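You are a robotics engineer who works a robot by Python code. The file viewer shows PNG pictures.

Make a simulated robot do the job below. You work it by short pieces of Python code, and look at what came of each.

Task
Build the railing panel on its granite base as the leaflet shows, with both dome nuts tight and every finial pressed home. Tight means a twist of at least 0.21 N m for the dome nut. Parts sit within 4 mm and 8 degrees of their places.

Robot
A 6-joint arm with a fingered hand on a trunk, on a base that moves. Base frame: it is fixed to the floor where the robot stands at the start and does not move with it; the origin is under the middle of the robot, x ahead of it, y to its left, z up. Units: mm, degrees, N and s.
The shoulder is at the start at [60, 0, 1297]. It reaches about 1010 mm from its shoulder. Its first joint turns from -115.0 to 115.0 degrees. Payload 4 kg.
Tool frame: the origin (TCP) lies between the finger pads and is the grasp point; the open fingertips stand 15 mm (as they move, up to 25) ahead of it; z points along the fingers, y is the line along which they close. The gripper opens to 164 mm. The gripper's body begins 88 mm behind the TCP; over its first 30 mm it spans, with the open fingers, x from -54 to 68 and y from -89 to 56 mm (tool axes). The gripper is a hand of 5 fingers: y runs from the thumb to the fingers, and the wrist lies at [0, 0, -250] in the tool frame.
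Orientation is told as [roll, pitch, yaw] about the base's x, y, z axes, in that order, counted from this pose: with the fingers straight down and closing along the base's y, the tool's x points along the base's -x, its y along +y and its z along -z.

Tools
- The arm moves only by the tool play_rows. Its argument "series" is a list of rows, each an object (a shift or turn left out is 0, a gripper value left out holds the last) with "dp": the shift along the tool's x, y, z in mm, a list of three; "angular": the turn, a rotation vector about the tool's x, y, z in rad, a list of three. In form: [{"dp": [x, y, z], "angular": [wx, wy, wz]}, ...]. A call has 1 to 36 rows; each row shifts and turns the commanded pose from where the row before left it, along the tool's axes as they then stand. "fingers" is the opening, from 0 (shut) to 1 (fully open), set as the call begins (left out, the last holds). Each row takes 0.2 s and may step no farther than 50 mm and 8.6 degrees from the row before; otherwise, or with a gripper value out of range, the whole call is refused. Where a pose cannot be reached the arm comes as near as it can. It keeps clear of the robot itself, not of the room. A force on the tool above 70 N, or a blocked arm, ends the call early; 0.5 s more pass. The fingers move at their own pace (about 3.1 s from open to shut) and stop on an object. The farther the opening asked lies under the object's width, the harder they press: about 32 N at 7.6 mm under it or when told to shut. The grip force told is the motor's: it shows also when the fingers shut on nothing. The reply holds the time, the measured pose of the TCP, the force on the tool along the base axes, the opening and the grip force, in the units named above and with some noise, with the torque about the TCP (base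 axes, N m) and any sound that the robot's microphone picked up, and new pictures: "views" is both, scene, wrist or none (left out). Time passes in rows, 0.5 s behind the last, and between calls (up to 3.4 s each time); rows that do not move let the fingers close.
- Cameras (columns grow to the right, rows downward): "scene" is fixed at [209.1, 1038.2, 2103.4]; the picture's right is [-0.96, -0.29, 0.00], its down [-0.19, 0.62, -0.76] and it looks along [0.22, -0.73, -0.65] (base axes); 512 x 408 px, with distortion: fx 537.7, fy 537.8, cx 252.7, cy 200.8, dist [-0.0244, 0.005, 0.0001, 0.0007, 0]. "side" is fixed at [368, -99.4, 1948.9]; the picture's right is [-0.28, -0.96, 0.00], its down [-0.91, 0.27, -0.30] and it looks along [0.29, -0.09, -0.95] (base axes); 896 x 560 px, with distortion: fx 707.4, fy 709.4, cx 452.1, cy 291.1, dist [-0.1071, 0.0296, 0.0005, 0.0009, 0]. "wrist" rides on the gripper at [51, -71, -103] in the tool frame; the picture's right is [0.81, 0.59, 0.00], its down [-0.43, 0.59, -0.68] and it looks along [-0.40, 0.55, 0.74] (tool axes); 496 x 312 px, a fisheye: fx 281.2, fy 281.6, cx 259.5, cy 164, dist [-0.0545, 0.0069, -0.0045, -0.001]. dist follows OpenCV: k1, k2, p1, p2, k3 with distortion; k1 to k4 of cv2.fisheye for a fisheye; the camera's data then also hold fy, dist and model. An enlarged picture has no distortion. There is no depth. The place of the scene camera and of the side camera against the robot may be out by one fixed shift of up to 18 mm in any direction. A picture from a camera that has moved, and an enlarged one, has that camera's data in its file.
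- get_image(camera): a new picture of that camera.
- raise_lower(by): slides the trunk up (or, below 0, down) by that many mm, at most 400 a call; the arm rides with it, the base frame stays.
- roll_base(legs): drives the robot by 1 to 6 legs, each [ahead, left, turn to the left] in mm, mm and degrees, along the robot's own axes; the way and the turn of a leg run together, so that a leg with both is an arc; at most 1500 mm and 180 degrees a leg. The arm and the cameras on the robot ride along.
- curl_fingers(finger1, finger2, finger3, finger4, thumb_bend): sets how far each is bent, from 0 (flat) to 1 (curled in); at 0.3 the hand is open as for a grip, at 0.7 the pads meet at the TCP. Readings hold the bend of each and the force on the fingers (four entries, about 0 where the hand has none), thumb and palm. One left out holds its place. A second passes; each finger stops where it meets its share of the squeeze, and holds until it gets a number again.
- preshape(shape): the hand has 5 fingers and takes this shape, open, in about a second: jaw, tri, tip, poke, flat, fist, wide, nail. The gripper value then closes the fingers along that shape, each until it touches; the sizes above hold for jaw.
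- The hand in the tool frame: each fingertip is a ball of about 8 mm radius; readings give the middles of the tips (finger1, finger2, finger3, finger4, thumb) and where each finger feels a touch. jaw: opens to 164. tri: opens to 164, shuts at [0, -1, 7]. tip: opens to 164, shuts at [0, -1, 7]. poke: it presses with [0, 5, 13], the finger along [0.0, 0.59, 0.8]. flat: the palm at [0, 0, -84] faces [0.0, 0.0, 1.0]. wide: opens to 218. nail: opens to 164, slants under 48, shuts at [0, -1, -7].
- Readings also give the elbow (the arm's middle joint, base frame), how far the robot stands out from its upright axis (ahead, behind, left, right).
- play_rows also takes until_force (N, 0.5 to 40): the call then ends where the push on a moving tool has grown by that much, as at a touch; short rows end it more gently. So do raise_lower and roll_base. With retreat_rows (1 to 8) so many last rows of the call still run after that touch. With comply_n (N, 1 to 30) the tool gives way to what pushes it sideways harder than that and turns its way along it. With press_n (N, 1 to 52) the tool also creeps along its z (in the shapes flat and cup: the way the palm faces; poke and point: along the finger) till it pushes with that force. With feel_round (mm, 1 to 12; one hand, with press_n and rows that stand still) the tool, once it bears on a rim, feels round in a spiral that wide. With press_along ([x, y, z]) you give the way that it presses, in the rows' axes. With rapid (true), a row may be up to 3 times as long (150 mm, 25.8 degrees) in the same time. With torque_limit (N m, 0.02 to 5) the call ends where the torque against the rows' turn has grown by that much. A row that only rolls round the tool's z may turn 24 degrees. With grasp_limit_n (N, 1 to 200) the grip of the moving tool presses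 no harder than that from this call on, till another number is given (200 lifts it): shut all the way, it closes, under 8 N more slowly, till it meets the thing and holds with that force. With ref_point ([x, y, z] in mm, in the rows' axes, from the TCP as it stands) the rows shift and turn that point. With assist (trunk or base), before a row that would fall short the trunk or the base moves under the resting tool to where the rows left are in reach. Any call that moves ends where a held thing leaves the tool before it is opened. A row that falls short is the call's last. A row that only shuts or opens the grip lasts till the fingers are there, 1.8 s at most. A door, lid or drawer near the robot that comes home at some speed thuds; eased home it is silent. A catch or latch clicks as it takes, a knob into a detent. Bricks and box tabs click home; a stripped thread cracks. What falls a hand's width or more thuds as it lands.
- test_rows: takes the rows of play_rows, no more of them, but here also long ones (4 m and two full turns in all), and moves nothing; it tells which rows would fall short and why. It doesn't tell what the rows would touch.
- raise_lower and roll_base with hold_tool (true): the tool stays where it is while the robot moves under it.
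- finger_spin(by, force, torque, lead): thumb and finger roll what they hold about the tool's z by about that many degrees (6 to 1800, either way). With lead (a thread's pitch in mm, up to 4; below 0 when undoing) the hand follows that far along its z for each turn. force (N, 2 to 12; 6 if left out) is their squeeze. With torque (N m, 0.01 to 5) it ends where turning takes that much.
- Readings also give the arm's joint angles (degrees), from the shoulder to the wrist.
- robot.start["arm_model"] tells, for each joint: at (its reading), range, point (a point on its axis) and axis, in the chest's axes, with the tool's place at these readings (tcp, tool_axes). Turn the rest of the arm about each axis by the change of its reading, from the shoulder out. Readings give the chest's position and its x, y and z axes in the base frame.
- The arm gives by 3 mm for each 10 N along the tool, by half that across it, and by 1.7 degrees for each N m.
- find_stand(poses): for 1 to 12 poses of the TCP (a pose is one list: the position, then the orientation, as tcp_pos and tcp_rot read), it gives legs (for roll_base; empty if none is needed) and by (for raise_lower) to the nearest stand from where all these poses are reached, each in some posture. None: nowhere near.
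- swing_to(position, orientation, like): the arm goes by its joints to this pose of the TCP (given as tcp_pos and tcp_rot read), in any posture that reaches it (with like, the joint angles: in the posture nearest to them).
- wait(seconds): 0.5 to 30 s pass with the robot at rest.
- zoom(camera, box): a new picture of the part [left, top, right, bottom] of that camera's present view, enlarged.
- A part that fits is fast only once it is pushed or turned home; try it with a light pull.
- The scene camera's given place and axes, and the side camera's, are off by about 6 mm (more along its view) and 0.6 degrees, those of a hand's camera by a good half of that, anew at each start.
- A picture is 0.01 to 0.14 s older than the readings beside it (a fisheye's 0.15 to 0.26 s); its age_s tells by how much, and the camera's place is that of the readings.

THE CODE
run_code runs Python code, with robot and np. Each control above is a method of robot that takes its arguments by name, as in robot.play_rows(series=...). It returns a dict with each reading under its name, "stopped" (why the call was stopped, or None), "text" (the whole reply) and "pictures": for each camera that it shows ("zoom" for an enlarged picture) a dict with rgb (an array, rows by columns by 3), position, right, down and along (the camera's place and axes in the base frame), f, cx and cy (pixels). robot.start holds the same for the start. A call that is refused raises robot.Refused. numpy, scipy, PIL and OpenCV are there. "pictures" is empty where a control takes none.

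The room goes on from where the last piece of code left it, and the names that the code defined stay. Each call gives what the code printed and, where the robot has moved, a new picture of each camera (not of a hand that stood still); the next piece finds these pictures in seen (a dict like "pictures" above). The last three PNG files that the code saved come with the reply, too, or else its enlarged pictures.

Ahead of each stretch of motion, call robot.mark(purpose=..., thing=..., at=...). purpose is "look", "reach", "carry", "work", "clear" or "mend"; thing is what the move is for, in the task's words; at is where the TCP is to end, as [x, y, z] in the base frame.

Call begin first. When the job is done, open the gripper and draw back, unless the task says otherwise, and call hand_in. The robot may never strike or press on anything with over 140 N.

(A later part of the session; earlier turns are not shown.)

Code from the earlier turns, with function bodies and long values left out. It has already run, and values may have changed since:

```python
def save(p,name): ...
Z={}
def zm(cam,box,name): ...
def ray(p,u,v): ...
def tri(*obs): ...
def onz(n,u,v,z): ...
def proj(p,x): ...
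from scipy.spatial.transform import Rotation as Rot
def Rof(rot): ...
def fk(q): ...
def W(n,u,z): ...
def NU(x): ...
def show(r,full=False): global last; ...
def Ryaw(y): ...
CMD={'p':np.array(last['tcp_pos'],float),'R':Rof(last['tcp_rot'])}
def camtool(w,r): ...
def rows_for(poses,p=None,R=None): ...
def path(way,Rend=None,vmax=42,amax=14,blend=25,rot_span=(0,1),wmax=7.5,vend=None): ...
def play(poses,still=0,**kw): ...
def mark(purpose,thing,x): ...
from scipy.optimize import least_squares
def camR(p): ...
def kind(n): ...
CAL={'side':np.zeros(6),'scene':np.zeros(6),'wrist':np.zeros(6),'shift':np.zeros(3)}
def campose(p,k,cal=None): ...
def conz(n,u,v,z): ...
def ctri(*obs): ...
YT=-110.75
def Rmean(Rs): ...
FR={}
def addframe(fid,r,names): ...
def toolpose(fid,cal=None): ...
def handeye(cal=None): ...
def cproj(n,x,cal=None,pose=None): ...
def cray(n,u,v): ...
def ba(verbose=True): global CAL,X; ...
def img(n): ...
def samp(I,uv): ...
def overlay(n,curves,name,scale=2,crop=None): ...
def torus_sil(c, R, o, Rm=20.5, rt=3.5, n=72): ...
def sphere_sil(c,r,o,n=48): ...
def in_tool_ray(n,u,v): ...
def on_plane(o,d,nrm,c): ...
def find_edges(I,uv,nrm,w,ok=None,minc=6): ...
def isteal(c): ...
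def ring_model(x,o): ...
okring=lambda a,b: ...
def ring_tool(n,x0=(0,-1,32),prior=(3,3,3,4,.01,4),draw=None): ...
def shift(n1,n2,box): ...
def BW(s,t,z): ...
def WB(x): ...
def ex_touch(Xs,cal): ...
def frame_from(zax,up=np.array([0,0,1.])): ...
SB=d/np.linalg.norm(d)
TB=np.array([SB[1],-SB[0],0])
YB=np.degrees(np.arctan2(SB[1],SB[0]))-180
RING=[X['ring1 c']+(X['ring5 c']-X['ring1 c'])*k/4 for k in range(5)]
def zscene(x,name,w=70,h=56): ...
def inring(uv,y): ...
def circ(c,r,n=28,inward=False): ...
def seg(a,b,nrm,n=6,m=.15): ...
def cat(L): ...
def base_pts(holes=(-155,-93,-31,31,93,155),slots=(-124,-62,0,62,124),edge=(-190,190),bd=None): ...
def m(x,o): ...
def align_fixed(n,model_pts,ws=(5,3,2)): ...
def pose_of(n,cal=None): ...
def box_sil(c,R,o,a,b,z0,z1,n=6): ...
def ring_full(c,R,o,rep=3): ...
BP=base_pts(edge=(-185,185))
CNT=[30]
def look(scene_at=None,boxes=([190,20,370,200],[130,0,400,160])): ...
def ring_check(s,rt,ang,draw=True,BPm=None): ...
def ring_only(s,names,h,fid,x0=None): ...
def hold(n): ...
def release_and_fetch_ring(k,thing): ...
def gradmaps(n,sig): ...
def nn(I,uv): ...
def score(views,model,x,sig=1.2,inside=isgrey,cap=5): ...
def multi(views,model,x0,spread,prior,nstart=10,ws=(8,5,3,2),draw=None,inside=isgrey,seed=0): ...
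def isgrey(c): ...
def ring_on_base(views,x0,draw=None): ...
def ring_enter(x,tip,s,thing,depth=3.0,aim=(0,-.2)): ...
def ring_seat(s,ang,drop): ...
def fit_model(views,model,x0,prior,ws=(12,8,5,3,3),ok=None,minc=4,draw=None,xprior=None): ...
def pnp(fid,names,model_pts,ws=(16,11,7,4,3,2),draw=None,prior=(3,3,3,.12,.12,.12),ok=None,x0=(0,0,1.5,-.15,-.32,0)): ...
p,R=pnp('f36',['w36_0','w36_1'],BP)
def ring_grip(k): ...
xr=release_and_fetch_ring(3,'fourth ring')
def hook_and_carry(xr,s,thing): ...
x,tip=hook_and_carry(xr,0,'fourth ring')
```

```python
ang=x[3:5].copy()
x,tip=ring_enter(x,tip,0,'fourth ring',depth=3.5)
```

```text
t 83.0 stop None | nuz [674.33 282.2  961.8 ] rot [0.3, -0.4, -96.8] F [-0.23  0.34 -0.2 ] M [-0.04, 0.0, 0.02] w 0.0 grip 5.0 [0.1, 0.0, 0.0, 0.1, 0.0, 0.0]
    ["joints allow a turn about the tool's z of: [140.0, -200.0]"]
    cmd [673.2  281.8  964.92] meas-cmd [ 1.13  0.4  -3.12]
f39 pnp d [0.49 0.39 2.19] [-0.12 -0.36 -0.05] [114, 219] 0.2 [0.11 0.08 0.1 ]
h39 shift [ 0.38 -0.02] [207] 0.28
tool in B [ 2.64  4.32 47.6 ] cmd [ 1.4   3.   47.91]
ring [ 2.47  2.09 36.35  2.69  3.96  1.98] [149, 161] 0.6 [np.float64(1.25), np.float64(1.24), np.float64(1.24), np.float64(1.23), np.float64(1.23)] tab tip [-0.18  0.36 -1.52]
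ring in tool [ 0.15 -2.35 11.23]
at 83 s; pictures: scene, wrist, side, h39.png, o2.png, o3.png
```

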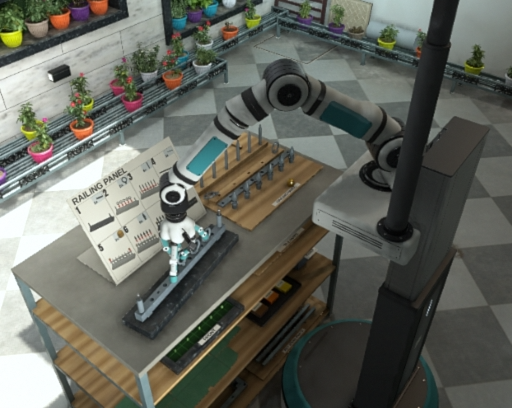

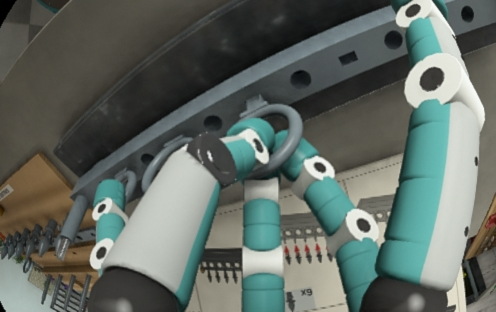

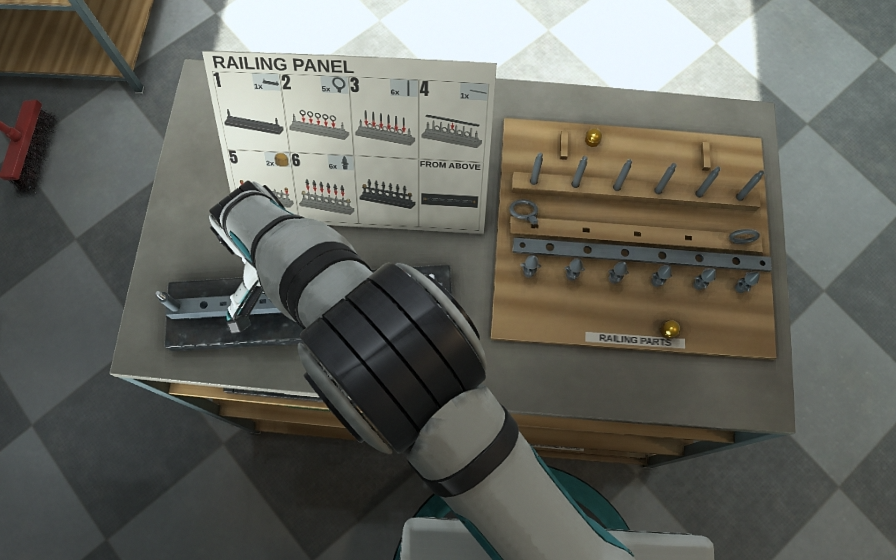

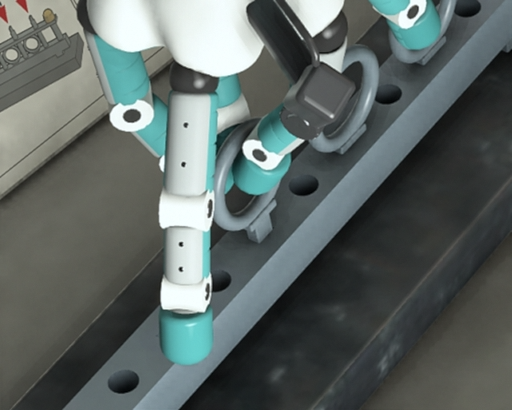

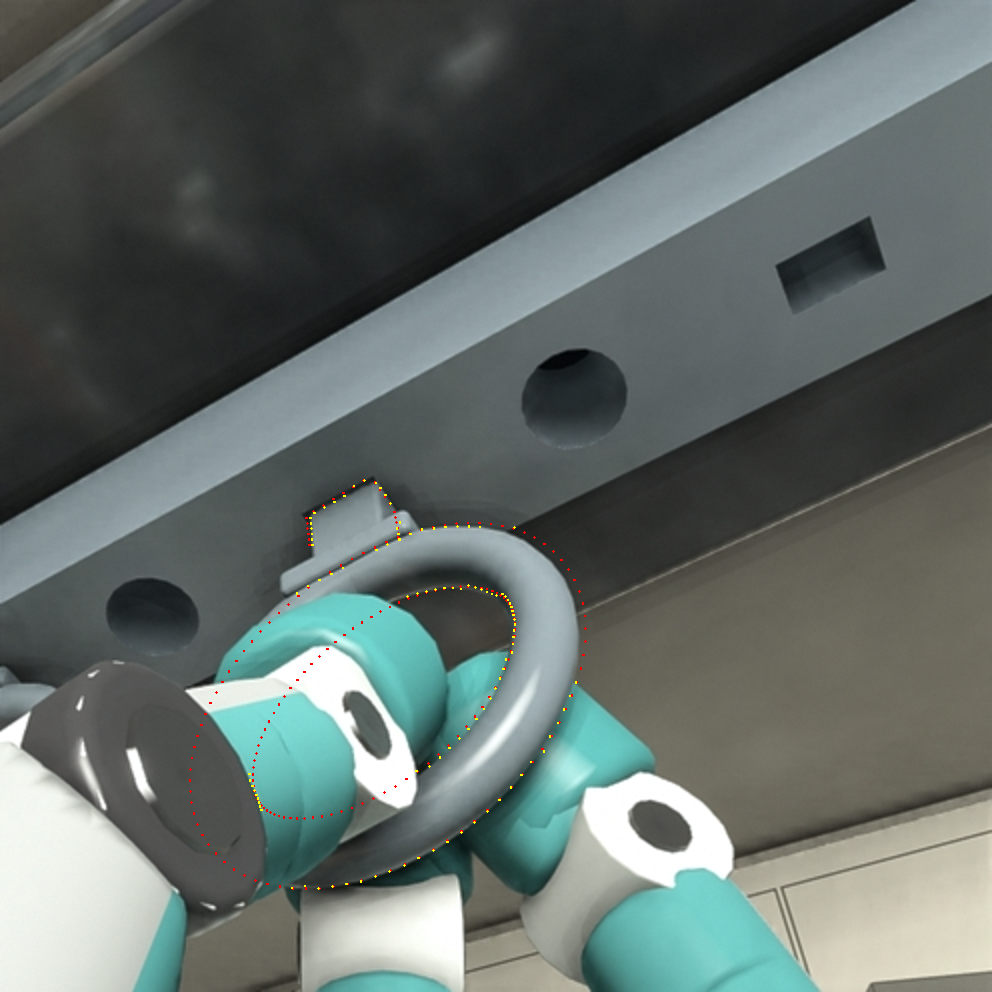

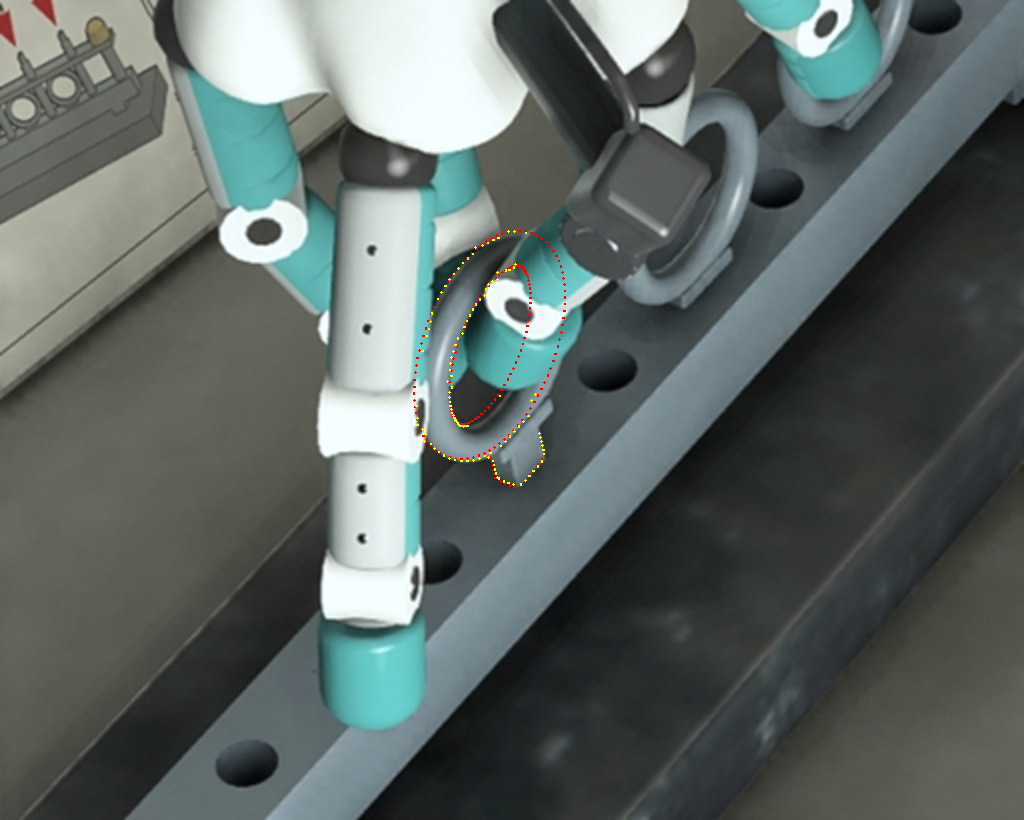

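```python
x=ring_seat(0,(5.5,1.4),11.5)
```

```text
t 84.3 stop None | nuz [671.23 281.36 952.5 ] rot [0.3, -0.3, -96.8] F [-0.16  0.15 -0.4 ] M [-0.01, 0.06, 0.0] w 0.0 grip 5.3 [0.0, 0.0, 0.0, 0.0, 0.0, 0.1]
    ["joints allow a turn about the tool's z of: [140.0, -200.0]"]
    cmd [668.63 279.82 953.42] meas-cmd [ 2.6   1.54 -0.92]
f40 pnp d [-0.29 -0.32  0.8 ] [-0.15 -0.34 -0.08] [93, 167] 0.14 [0.1  0.07 0.12]
h40 shift [ 0.37 -0.04] [185] 0.34
tool in B [ 1.25 -0.6  37.31] cmd [ 0.06 -1.79 36.41]
ring [ 0.1  -0.11 24.11 -0.24 -0.    0.96] [100, 105] 0.33
at 84 s; pictures: scene, wrist, side, h40.png, o2.png, o3.png
```

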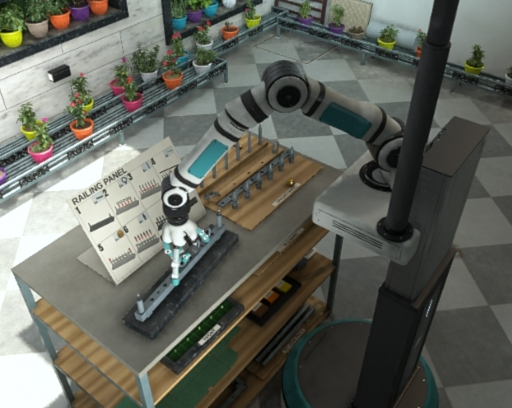

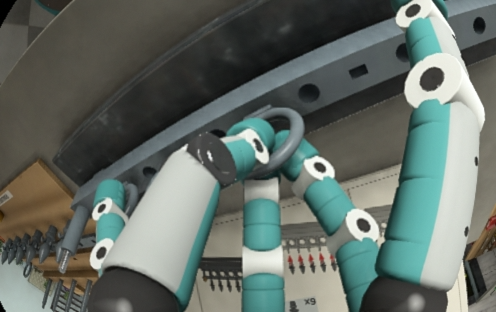

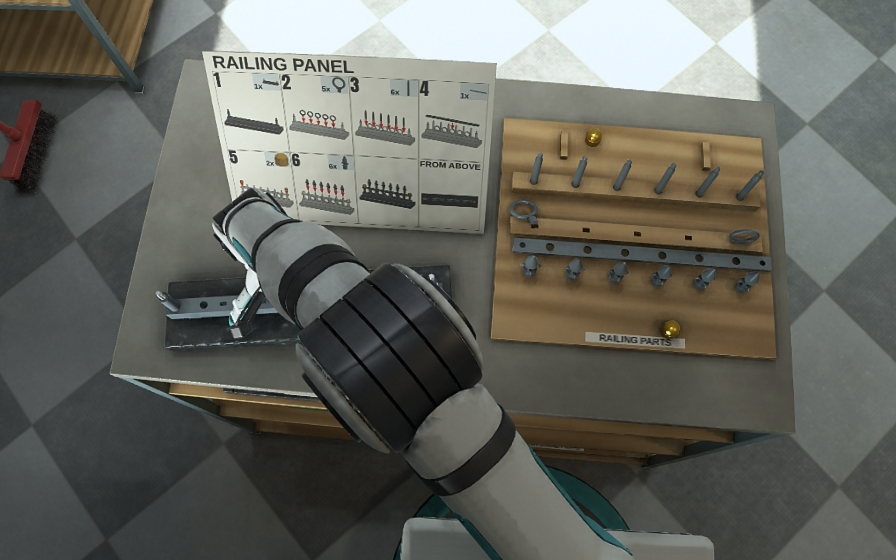

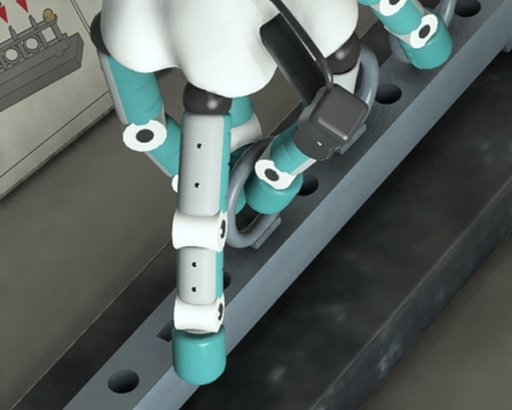

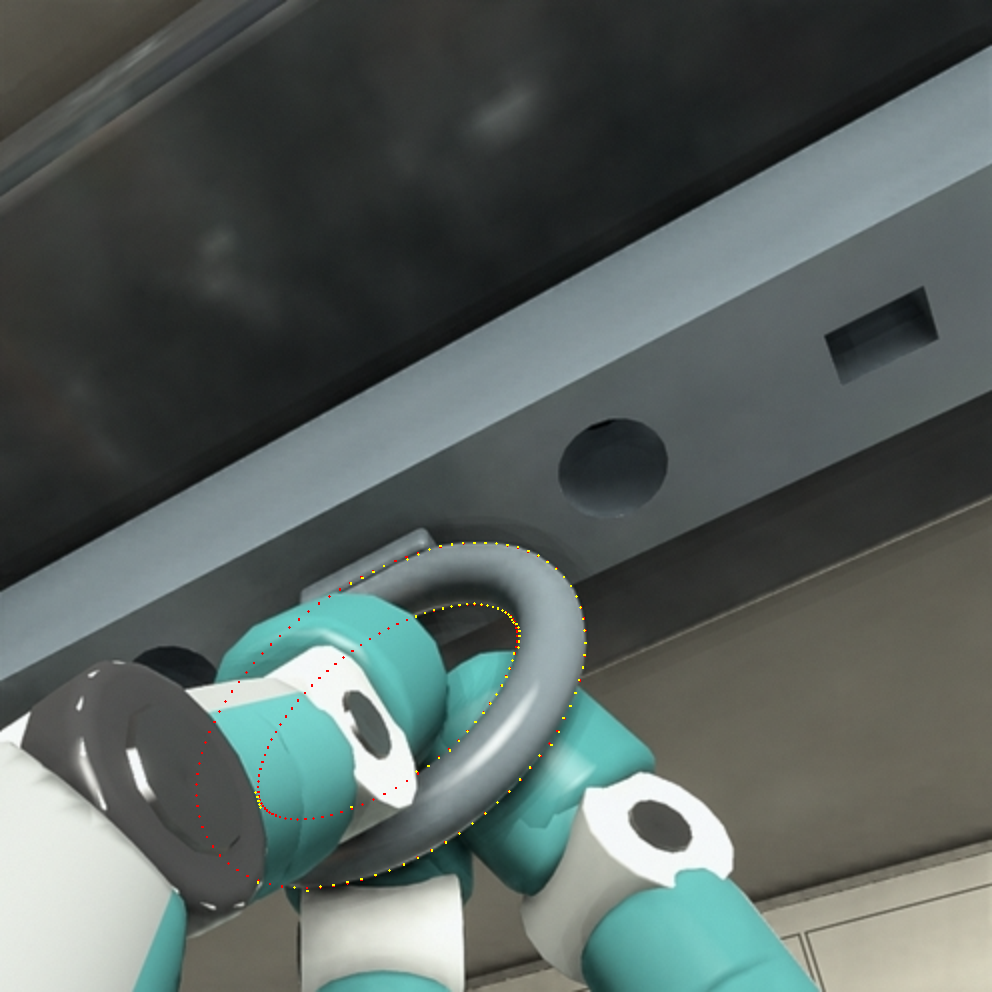

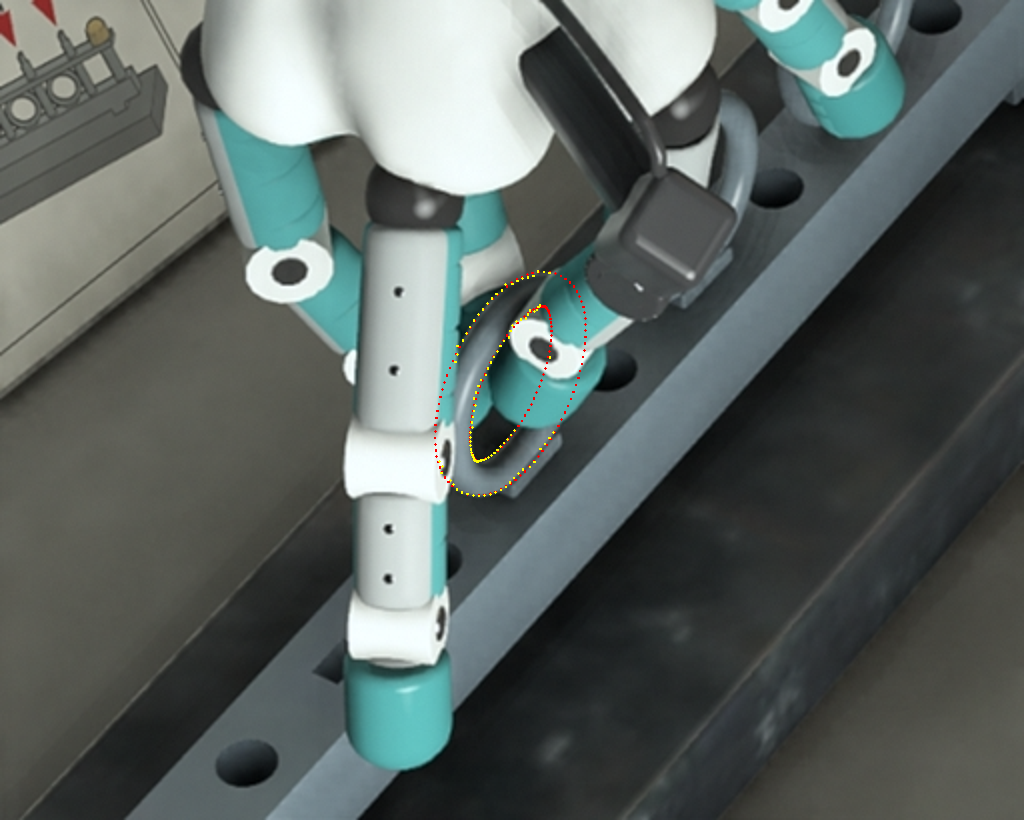

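```python
def ring_grip(k): return RING[k]+W(0.5,0.3,14)
def release_and_fetch_ring(k,thing):
    p0=CMD['p'].copy(); mark('clear','ring',p0+[0,0,40])
    r=play(hold(1)+[(p0+1.5*TB+[0,0,1],CMD['R'])],fingers=0.17)
    p0=CMD['p'].copy(); g=ring_grip(k); mark('reach',thing,g)
    r=play(path([p0+[0,0,68],W(790,20,1022),g+[0,0,75],g],Ryaw(YT),vmax=46,amax=12,vend=5,blend=[35,80,40],rot_span=(.15,.85)),still=1,views='wrist')
    fid,names,h=look(None,boxes=([190,20,370,200],)); return ring_tool(names[0],(0,-1,14),draw='o1.png')
xr=release_and_fetch_ring(4,'fifth ring')
```

```text
t 85.8 stop None | nuz [672.36 280.61 953.  ] rot [0.3, -0.4, -96.8] F [ 0.08 -0.5   0.2 ] M [-0.02, 0.02, -0.02] w 27.4 grip 0.1 [0.0, 0.1, 0.1, 0.1, 0.0, 0.0]
    ["joints allow a turn about the tool's z of: [140.0, -200.0]"]
    cmd [670.12 280.02 954.42] meas-cmd [ 2.25  0.59 -1.42]
t 91.9 stop None | nuz [ 832.72 -415.16  913.  ] rot [0.2, 0.0, -110.7] F [-0.55  0.33 -0.7 ] M [-0.01, -0.02, 0.04] w 27.6 grip 0.1 [0.1, 0.1, 0.0, 0.1, 0.0, 0.1]
    ["joints allow a turn about the tool's z of: [190.0, -140.0]"]
    cmd [ 832.62 -413.89  913.02] meas-cmd [ 0.1  -1.27 -0.02]
w41_0 ring in tool [-0.35  1.22 15.44  0.6  -0.   -0.01] {'n': [116], 'med': 0.23, 'sd': array([0.12, 0.18, 0.27, 0.15, 0.01, 0.19])}
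at 92 s; pictures: scene, wrist, side, w41_0.png, o1.png
```

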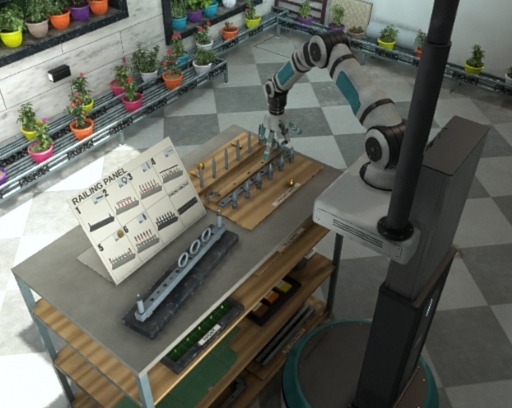

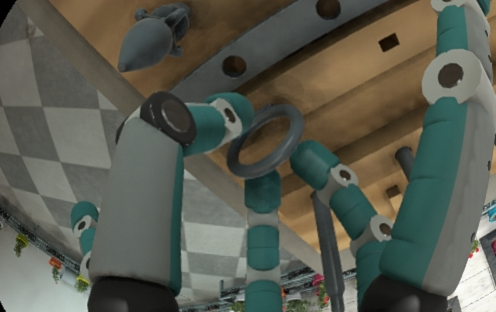

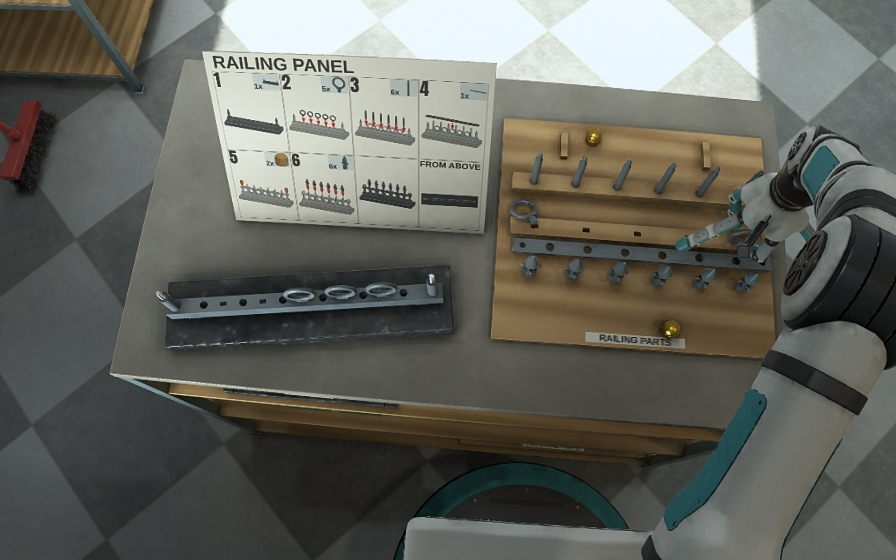

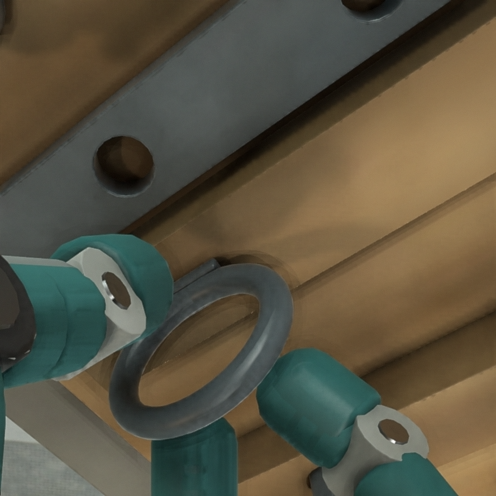

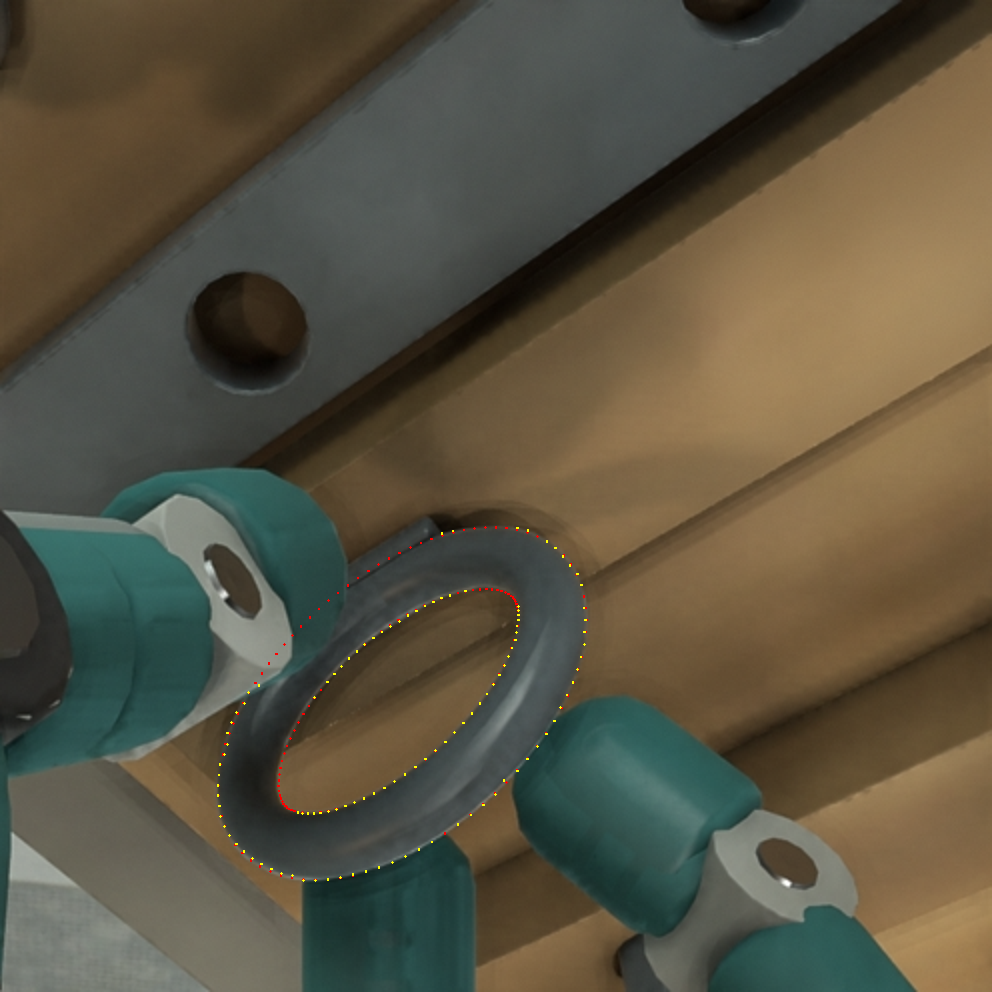

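```python
def hook_and_carry(xr,s,thing,vmax=44):
    g=CMD['p']+CMD['R']@np.array([xr[0]+.3,xr[1]-.2,xr[2]-14.5])
    r=play(path([g],amax=4),still=4,fingers=0.0,grasp_limit_n=5); print(r['fingertips'])
    mark('carry',thing,BW(s,-2,37))
    tgt=BW(s+1,4,61); p0=CMD['p'].copy(); R_=CMD['R'].copy()
    lift=[(p0+[0,0,z],R_) for z in (2.5,7,13,21)]
    CMD['p']=p0+[0,0,21]; ps=path([p0+[0,0,95],W(790,40,1028),tgt+[0,0,48],tgt],Ryaw(YB),vmax=vmax,amax=10,vend=5,blend=[45,60,25],rot_span=(.15,.85)); CMD['p']=p0
    print(len(lift+ps)); r=play(lift+ps,still=1 if len(lift+ps)<36 else 0)
    return ring_check(s,[-.8,-.5,14.8],[7,1,0])
x,tip=hook_and_carry(xr,62,'fifth ring')
```

```text
t 93.3 stop None | nuz [ 833.26 -413.78  910.3 ] rot [0.1, 0.0, -110.7] F [ 0.08 -0.5  -0.1 ] M [-0.01, 0.02, 0.0] w 0.0 grip 4.3 [0.1, 0.1, 0.0, 0.1, 0.1, 0.0]
    ['mean force: [-0.36, -0.01, 0.01]', "joints allow a turn about the tool's z of: [190.0, -140.0]"]
    cmd [ 833.63 -413.94  912.08] meas-cmd [-0.37  0.16 -1.78]
[[112.6, -36.7, -10.7], [6.9, 5.8, 10.3], [-5.8, 5.1, 10.5], [-113.2, -36.9, -11.1], [-0.2, -7.2, 7.6]]
31
t 100.7 stop None | nuz [665.65 343.36 976.8 ] rot [0.3, -0.2, -103.1] F [ 0.19  0.07 -0.4 ] M [0.02, 0.04, 0.0] w 0.0 grip 5.0 [0.0, 0.0, 0.1, 0.0, 0.0, 0.1]
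    ["joints allow a turn about the tool's z of: [130.0, -210.0]"]
    cmd [665.89 342.97 978.01] meas-cmd [-0.23  0.39 -1.21]
f42 pnp d [-0.83 -0.18 -0.08] [-0.21 -0.34 -0.02] [122, 221] 0.18 [0.13 0.09 0.11]
h42 shift [0.34 0.06] [217] 0.26
tool in B [62.92  3.43 60.25] cmd [63.  4. 61.]
ring [62.22  1.02 48.17  5.39  0.87 -4.77] [137, 199] 0.42 [np.float64(1.42), np.float64(1.41), np.float64(1.41), np.float64(1.4), np.float64(1.4)] tab tip [61.79 -2.57 10.34]
ring in tool [-0.64 -2.55 12.06]
at 101 s; pictures: scene, wrist, side, h42.png, o2.png, o3.png
```

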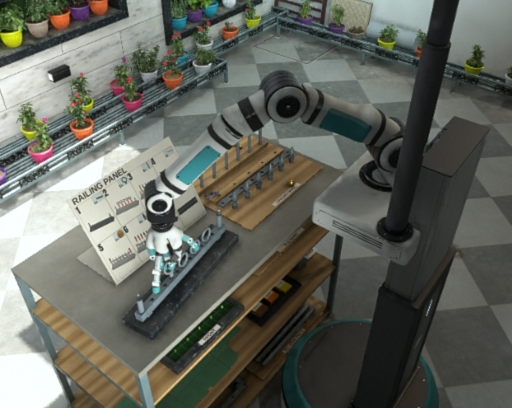

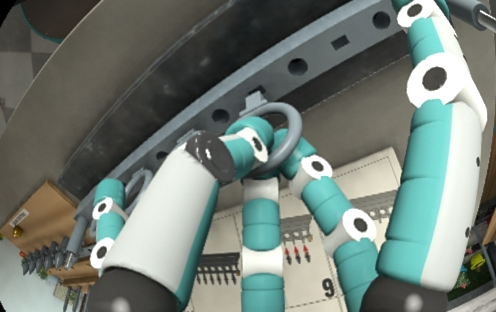

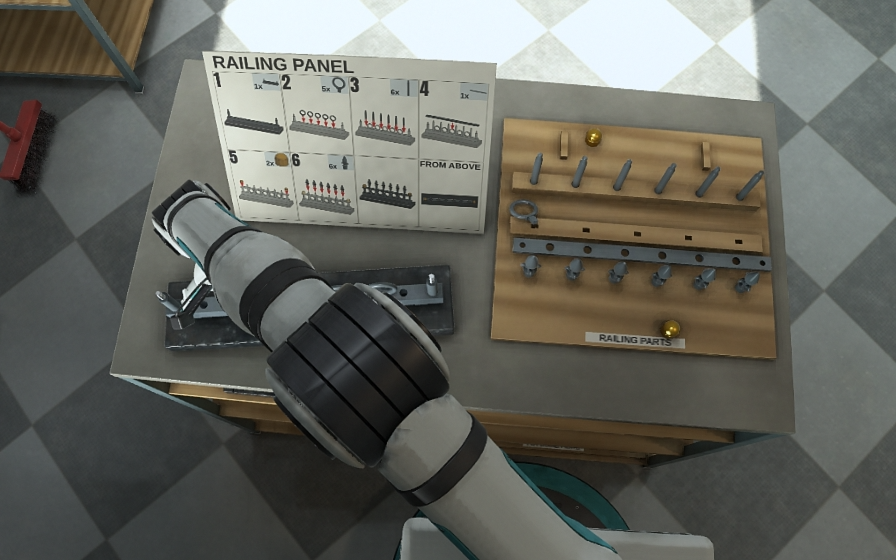

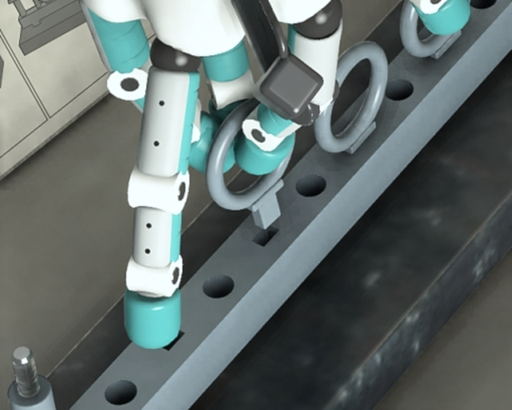

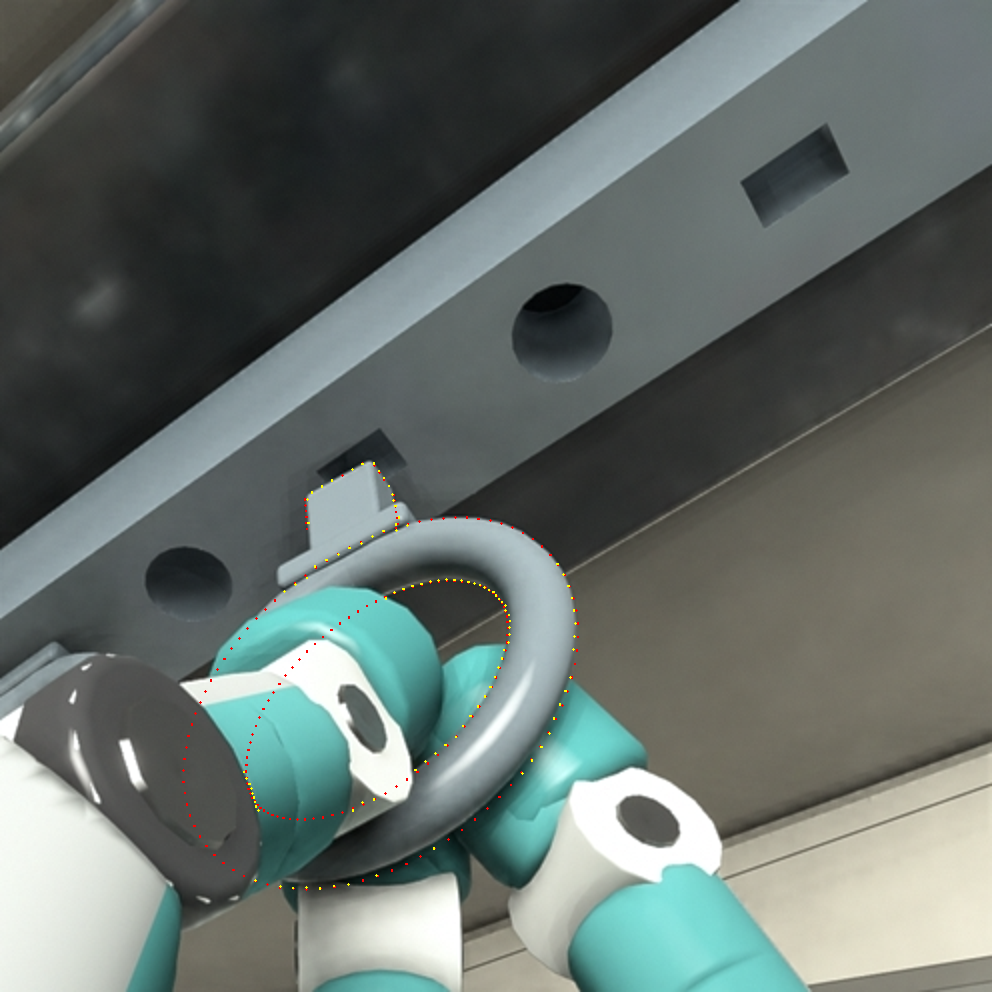

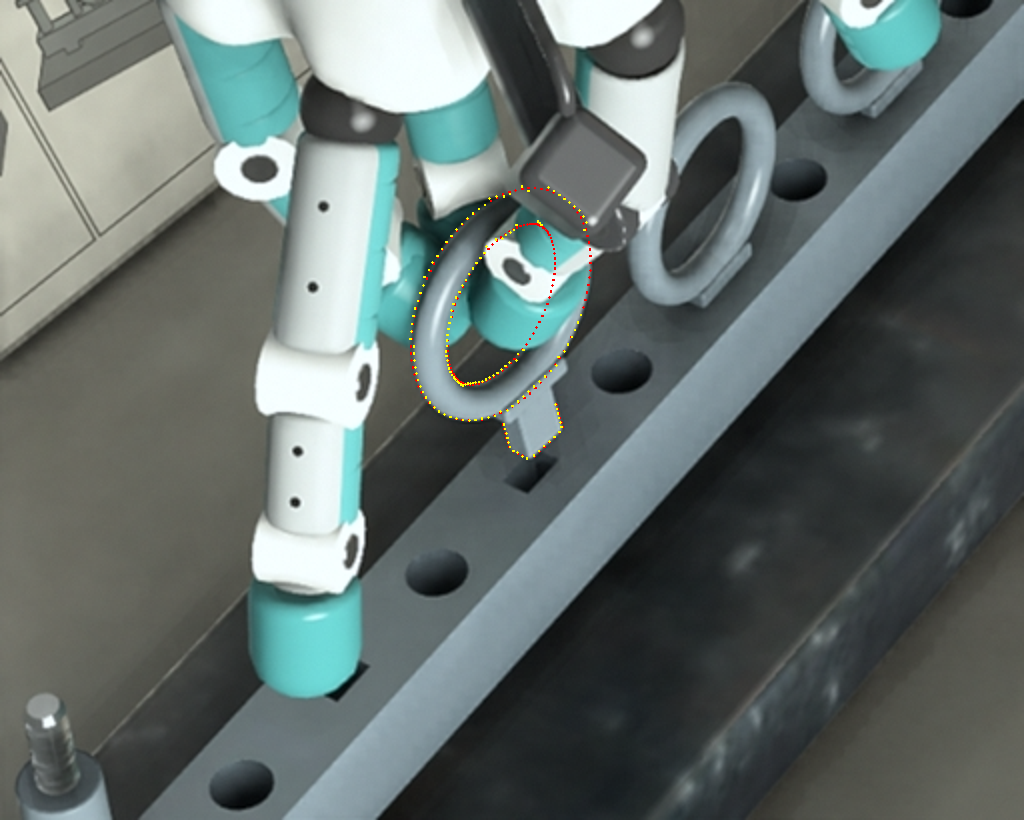

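```python
def ring_enter(x,tip,s,thing,depth=3.5,aim=(0,-.2)):
    Rz=Rot.from_rotvec([0,0,-np.radians(x[5])]).as_matrix()
    p,R=toolpose(list(FR)[-1]); tw=BW(*tip); n_prev=f'w{CNT[0]}_0'
    dlt=BW(s+aim[0],aim[1],tip[2])-(p+Rz@(tw-p))
    p0=CMD['p'].copy(); R1_=Rz@CMD['R']; h=tip[2]; mark('work',thing,p0+dlt-[0,0,h+14])
    Rm=Rot.from_rotvec([0,0,-np.radians(x[5])/2]).as_matrix()@CMD['R']
    ps=[(p0+dlt*.55-[0,0,.2*h],Rm),(p0+dlt-[0,0,.45*h],R1_),(p0+dlt-[0,0,.7*h],R1_),(p0+dlt-[0,0,.88*h],R1_),(p0+dlt-[0,0,h+.4],R1_),(p0+dlt-[0,0,h+depth*.55],R1_),(p0+dlt-[0,0,h+depth],R1_)]
    r=play(ps,still=1)
    fid,names,hh=look(BW(s,0,15)); print('ring shift in the hand (px)',shift(n_prev,names[0],(235,245,300,330)))
    return ring_only(s,names,hh,fid,x0=np.r_[s+.66*x[4],.66*x[3],38-depth,x[3],0,0])
ang=x[3:5].copy(); tip=np.array([61.7,-2.3,9.8])
x2=ring_enter(x,tip,62,'fifth ring')
```

```text
t 102.3 stop None | nuz [668.71 343.76 962.5 ] rot [0.3, -0.4, -98.5] F [-0.41 -0.05 -0.4 ] M [-0.01, -0.01, -0.02] w 0.0 grip 5.5 [0.0, 0.1, 0.0, 0.1, 0.1, 0.0]
    ["joints allow a turn about the tool's z of: [130.0, -210.0]"]
    cmd [667.74 344.   964.71] meas-cmd [ 0.97 -0.24 -2.21]
ring shift in the hand (px) (array([ 0.5, -0.2]), np.float32(0.9641714))
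f43 pnp d [-1.1 -0.1  2.5] [-0.18 -0.33 -0.03] [116, 222] 0.18 [0.11 0.08 0.1 ]
h43 shift [0.35 0.09] [206] 0.27
tool in B [63.82  5.59 48.25] cmd [63.77  5.98 47.7 ]
ring [62.3   4.6  33.41  5.87 -0.   -1.11] [105, 119] 0.48
at 102 s; pictures: scene, wrist, side, h43.png, o2.png, o3.png
```

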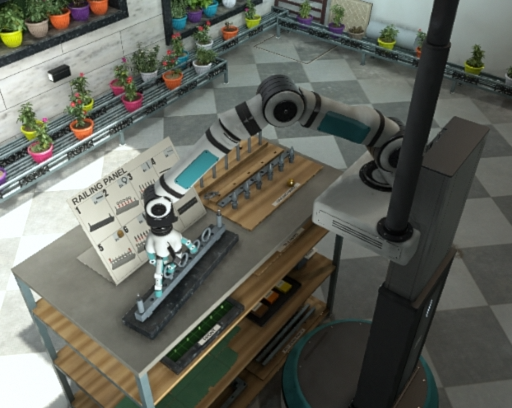

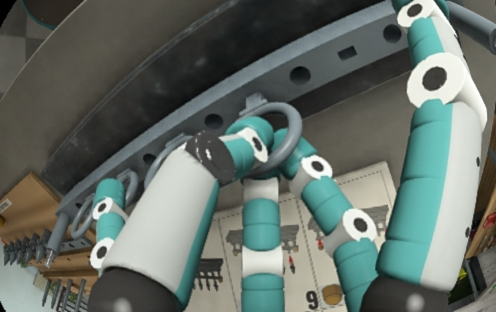

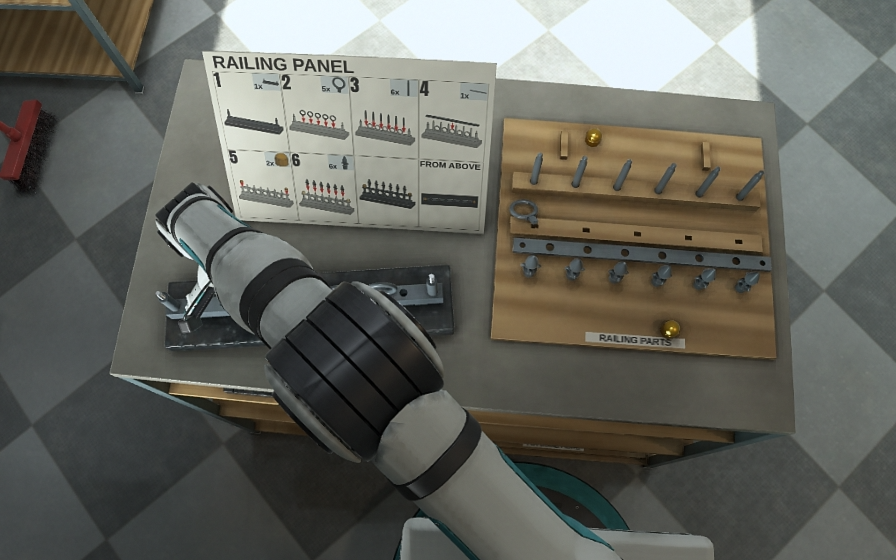

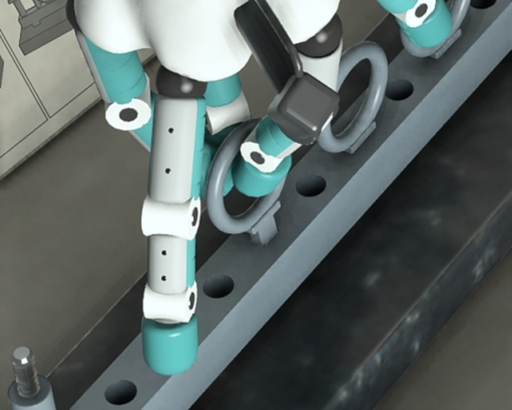

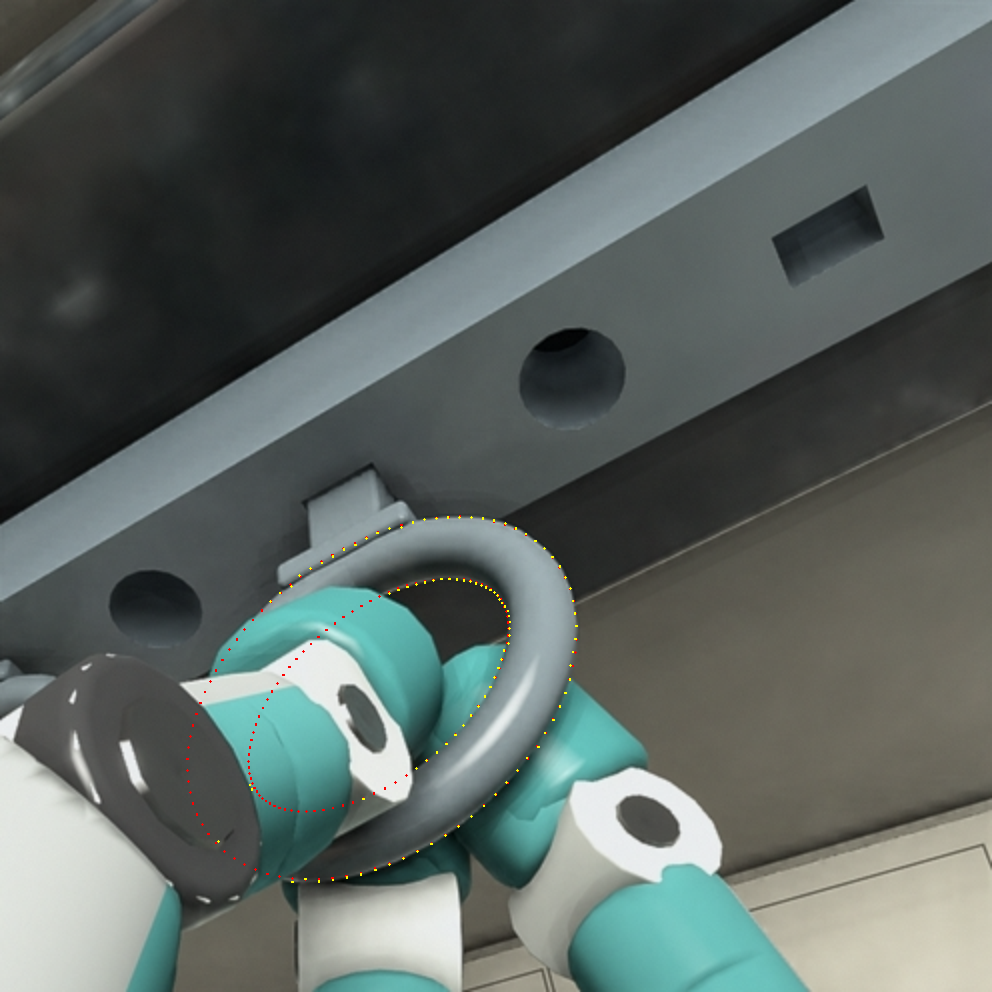

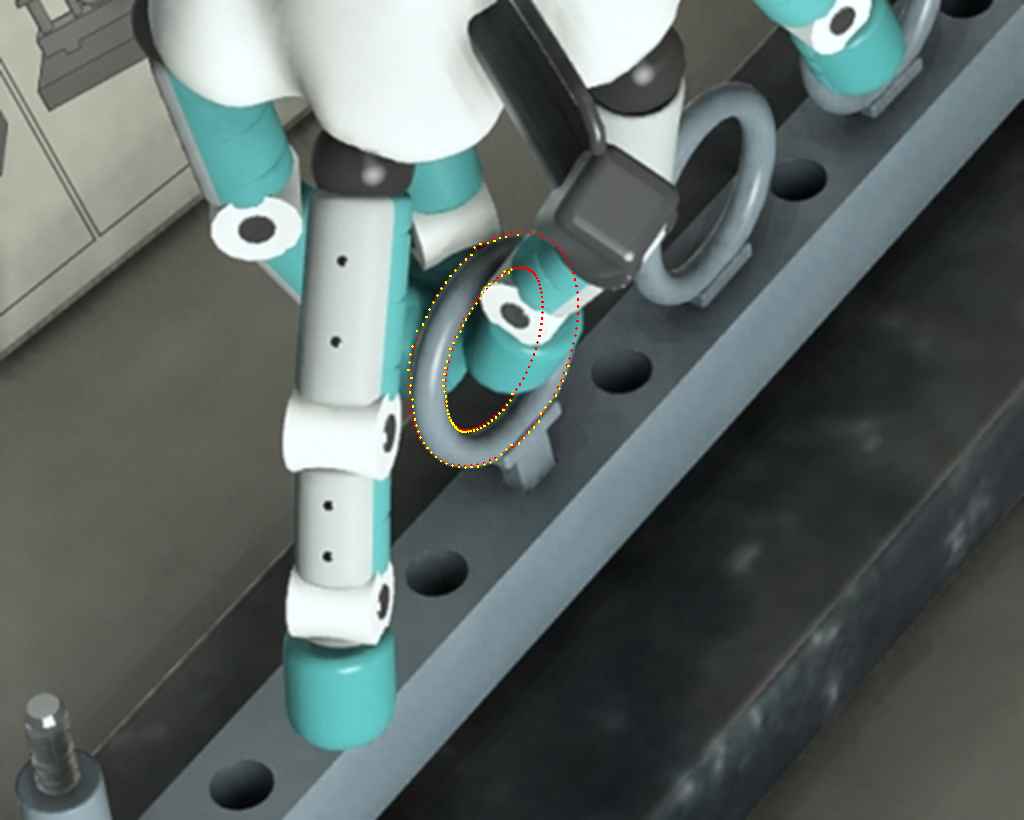

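```python
x=ring_seat(62,(7,1.0),12)
```

```text
t 104.2 stop None | nuz [663.69 341.77 950.6 ] rot [0.3, -0.4, -98.5] F [-1.05  0.24 -0.3 ] M [0.0, 0.0, 0.05] w 0.0 grip 5.5 [0.1, 0.1, 0.0, 0.0, 0.0, 0.0]
    ["joints allow a turn about the tool's z of: [130.0, -210.0]"]
    cmd [661.83 342.23 952.71] meas-cmd [ 1.85 -0.46 -2.11]
f44 pnp d [-1.07  0.25  1.49] [-0.15 -0.33 -0.01] [86, 148] 0.12 [0.09 0.06 0.13]
h44 shift [0.38 0.07] [170] 0.28
tool in B [62.74  0.24 34.67] cmd [62.81 -0.12 35.7 ]
ring [61.72 -0.3  23.79 -1.57  0.   -0.78] [104, 113] 0.27
at 104 s; pictures: scene, wrist, side, h44.png, o2.png, o3.png
```

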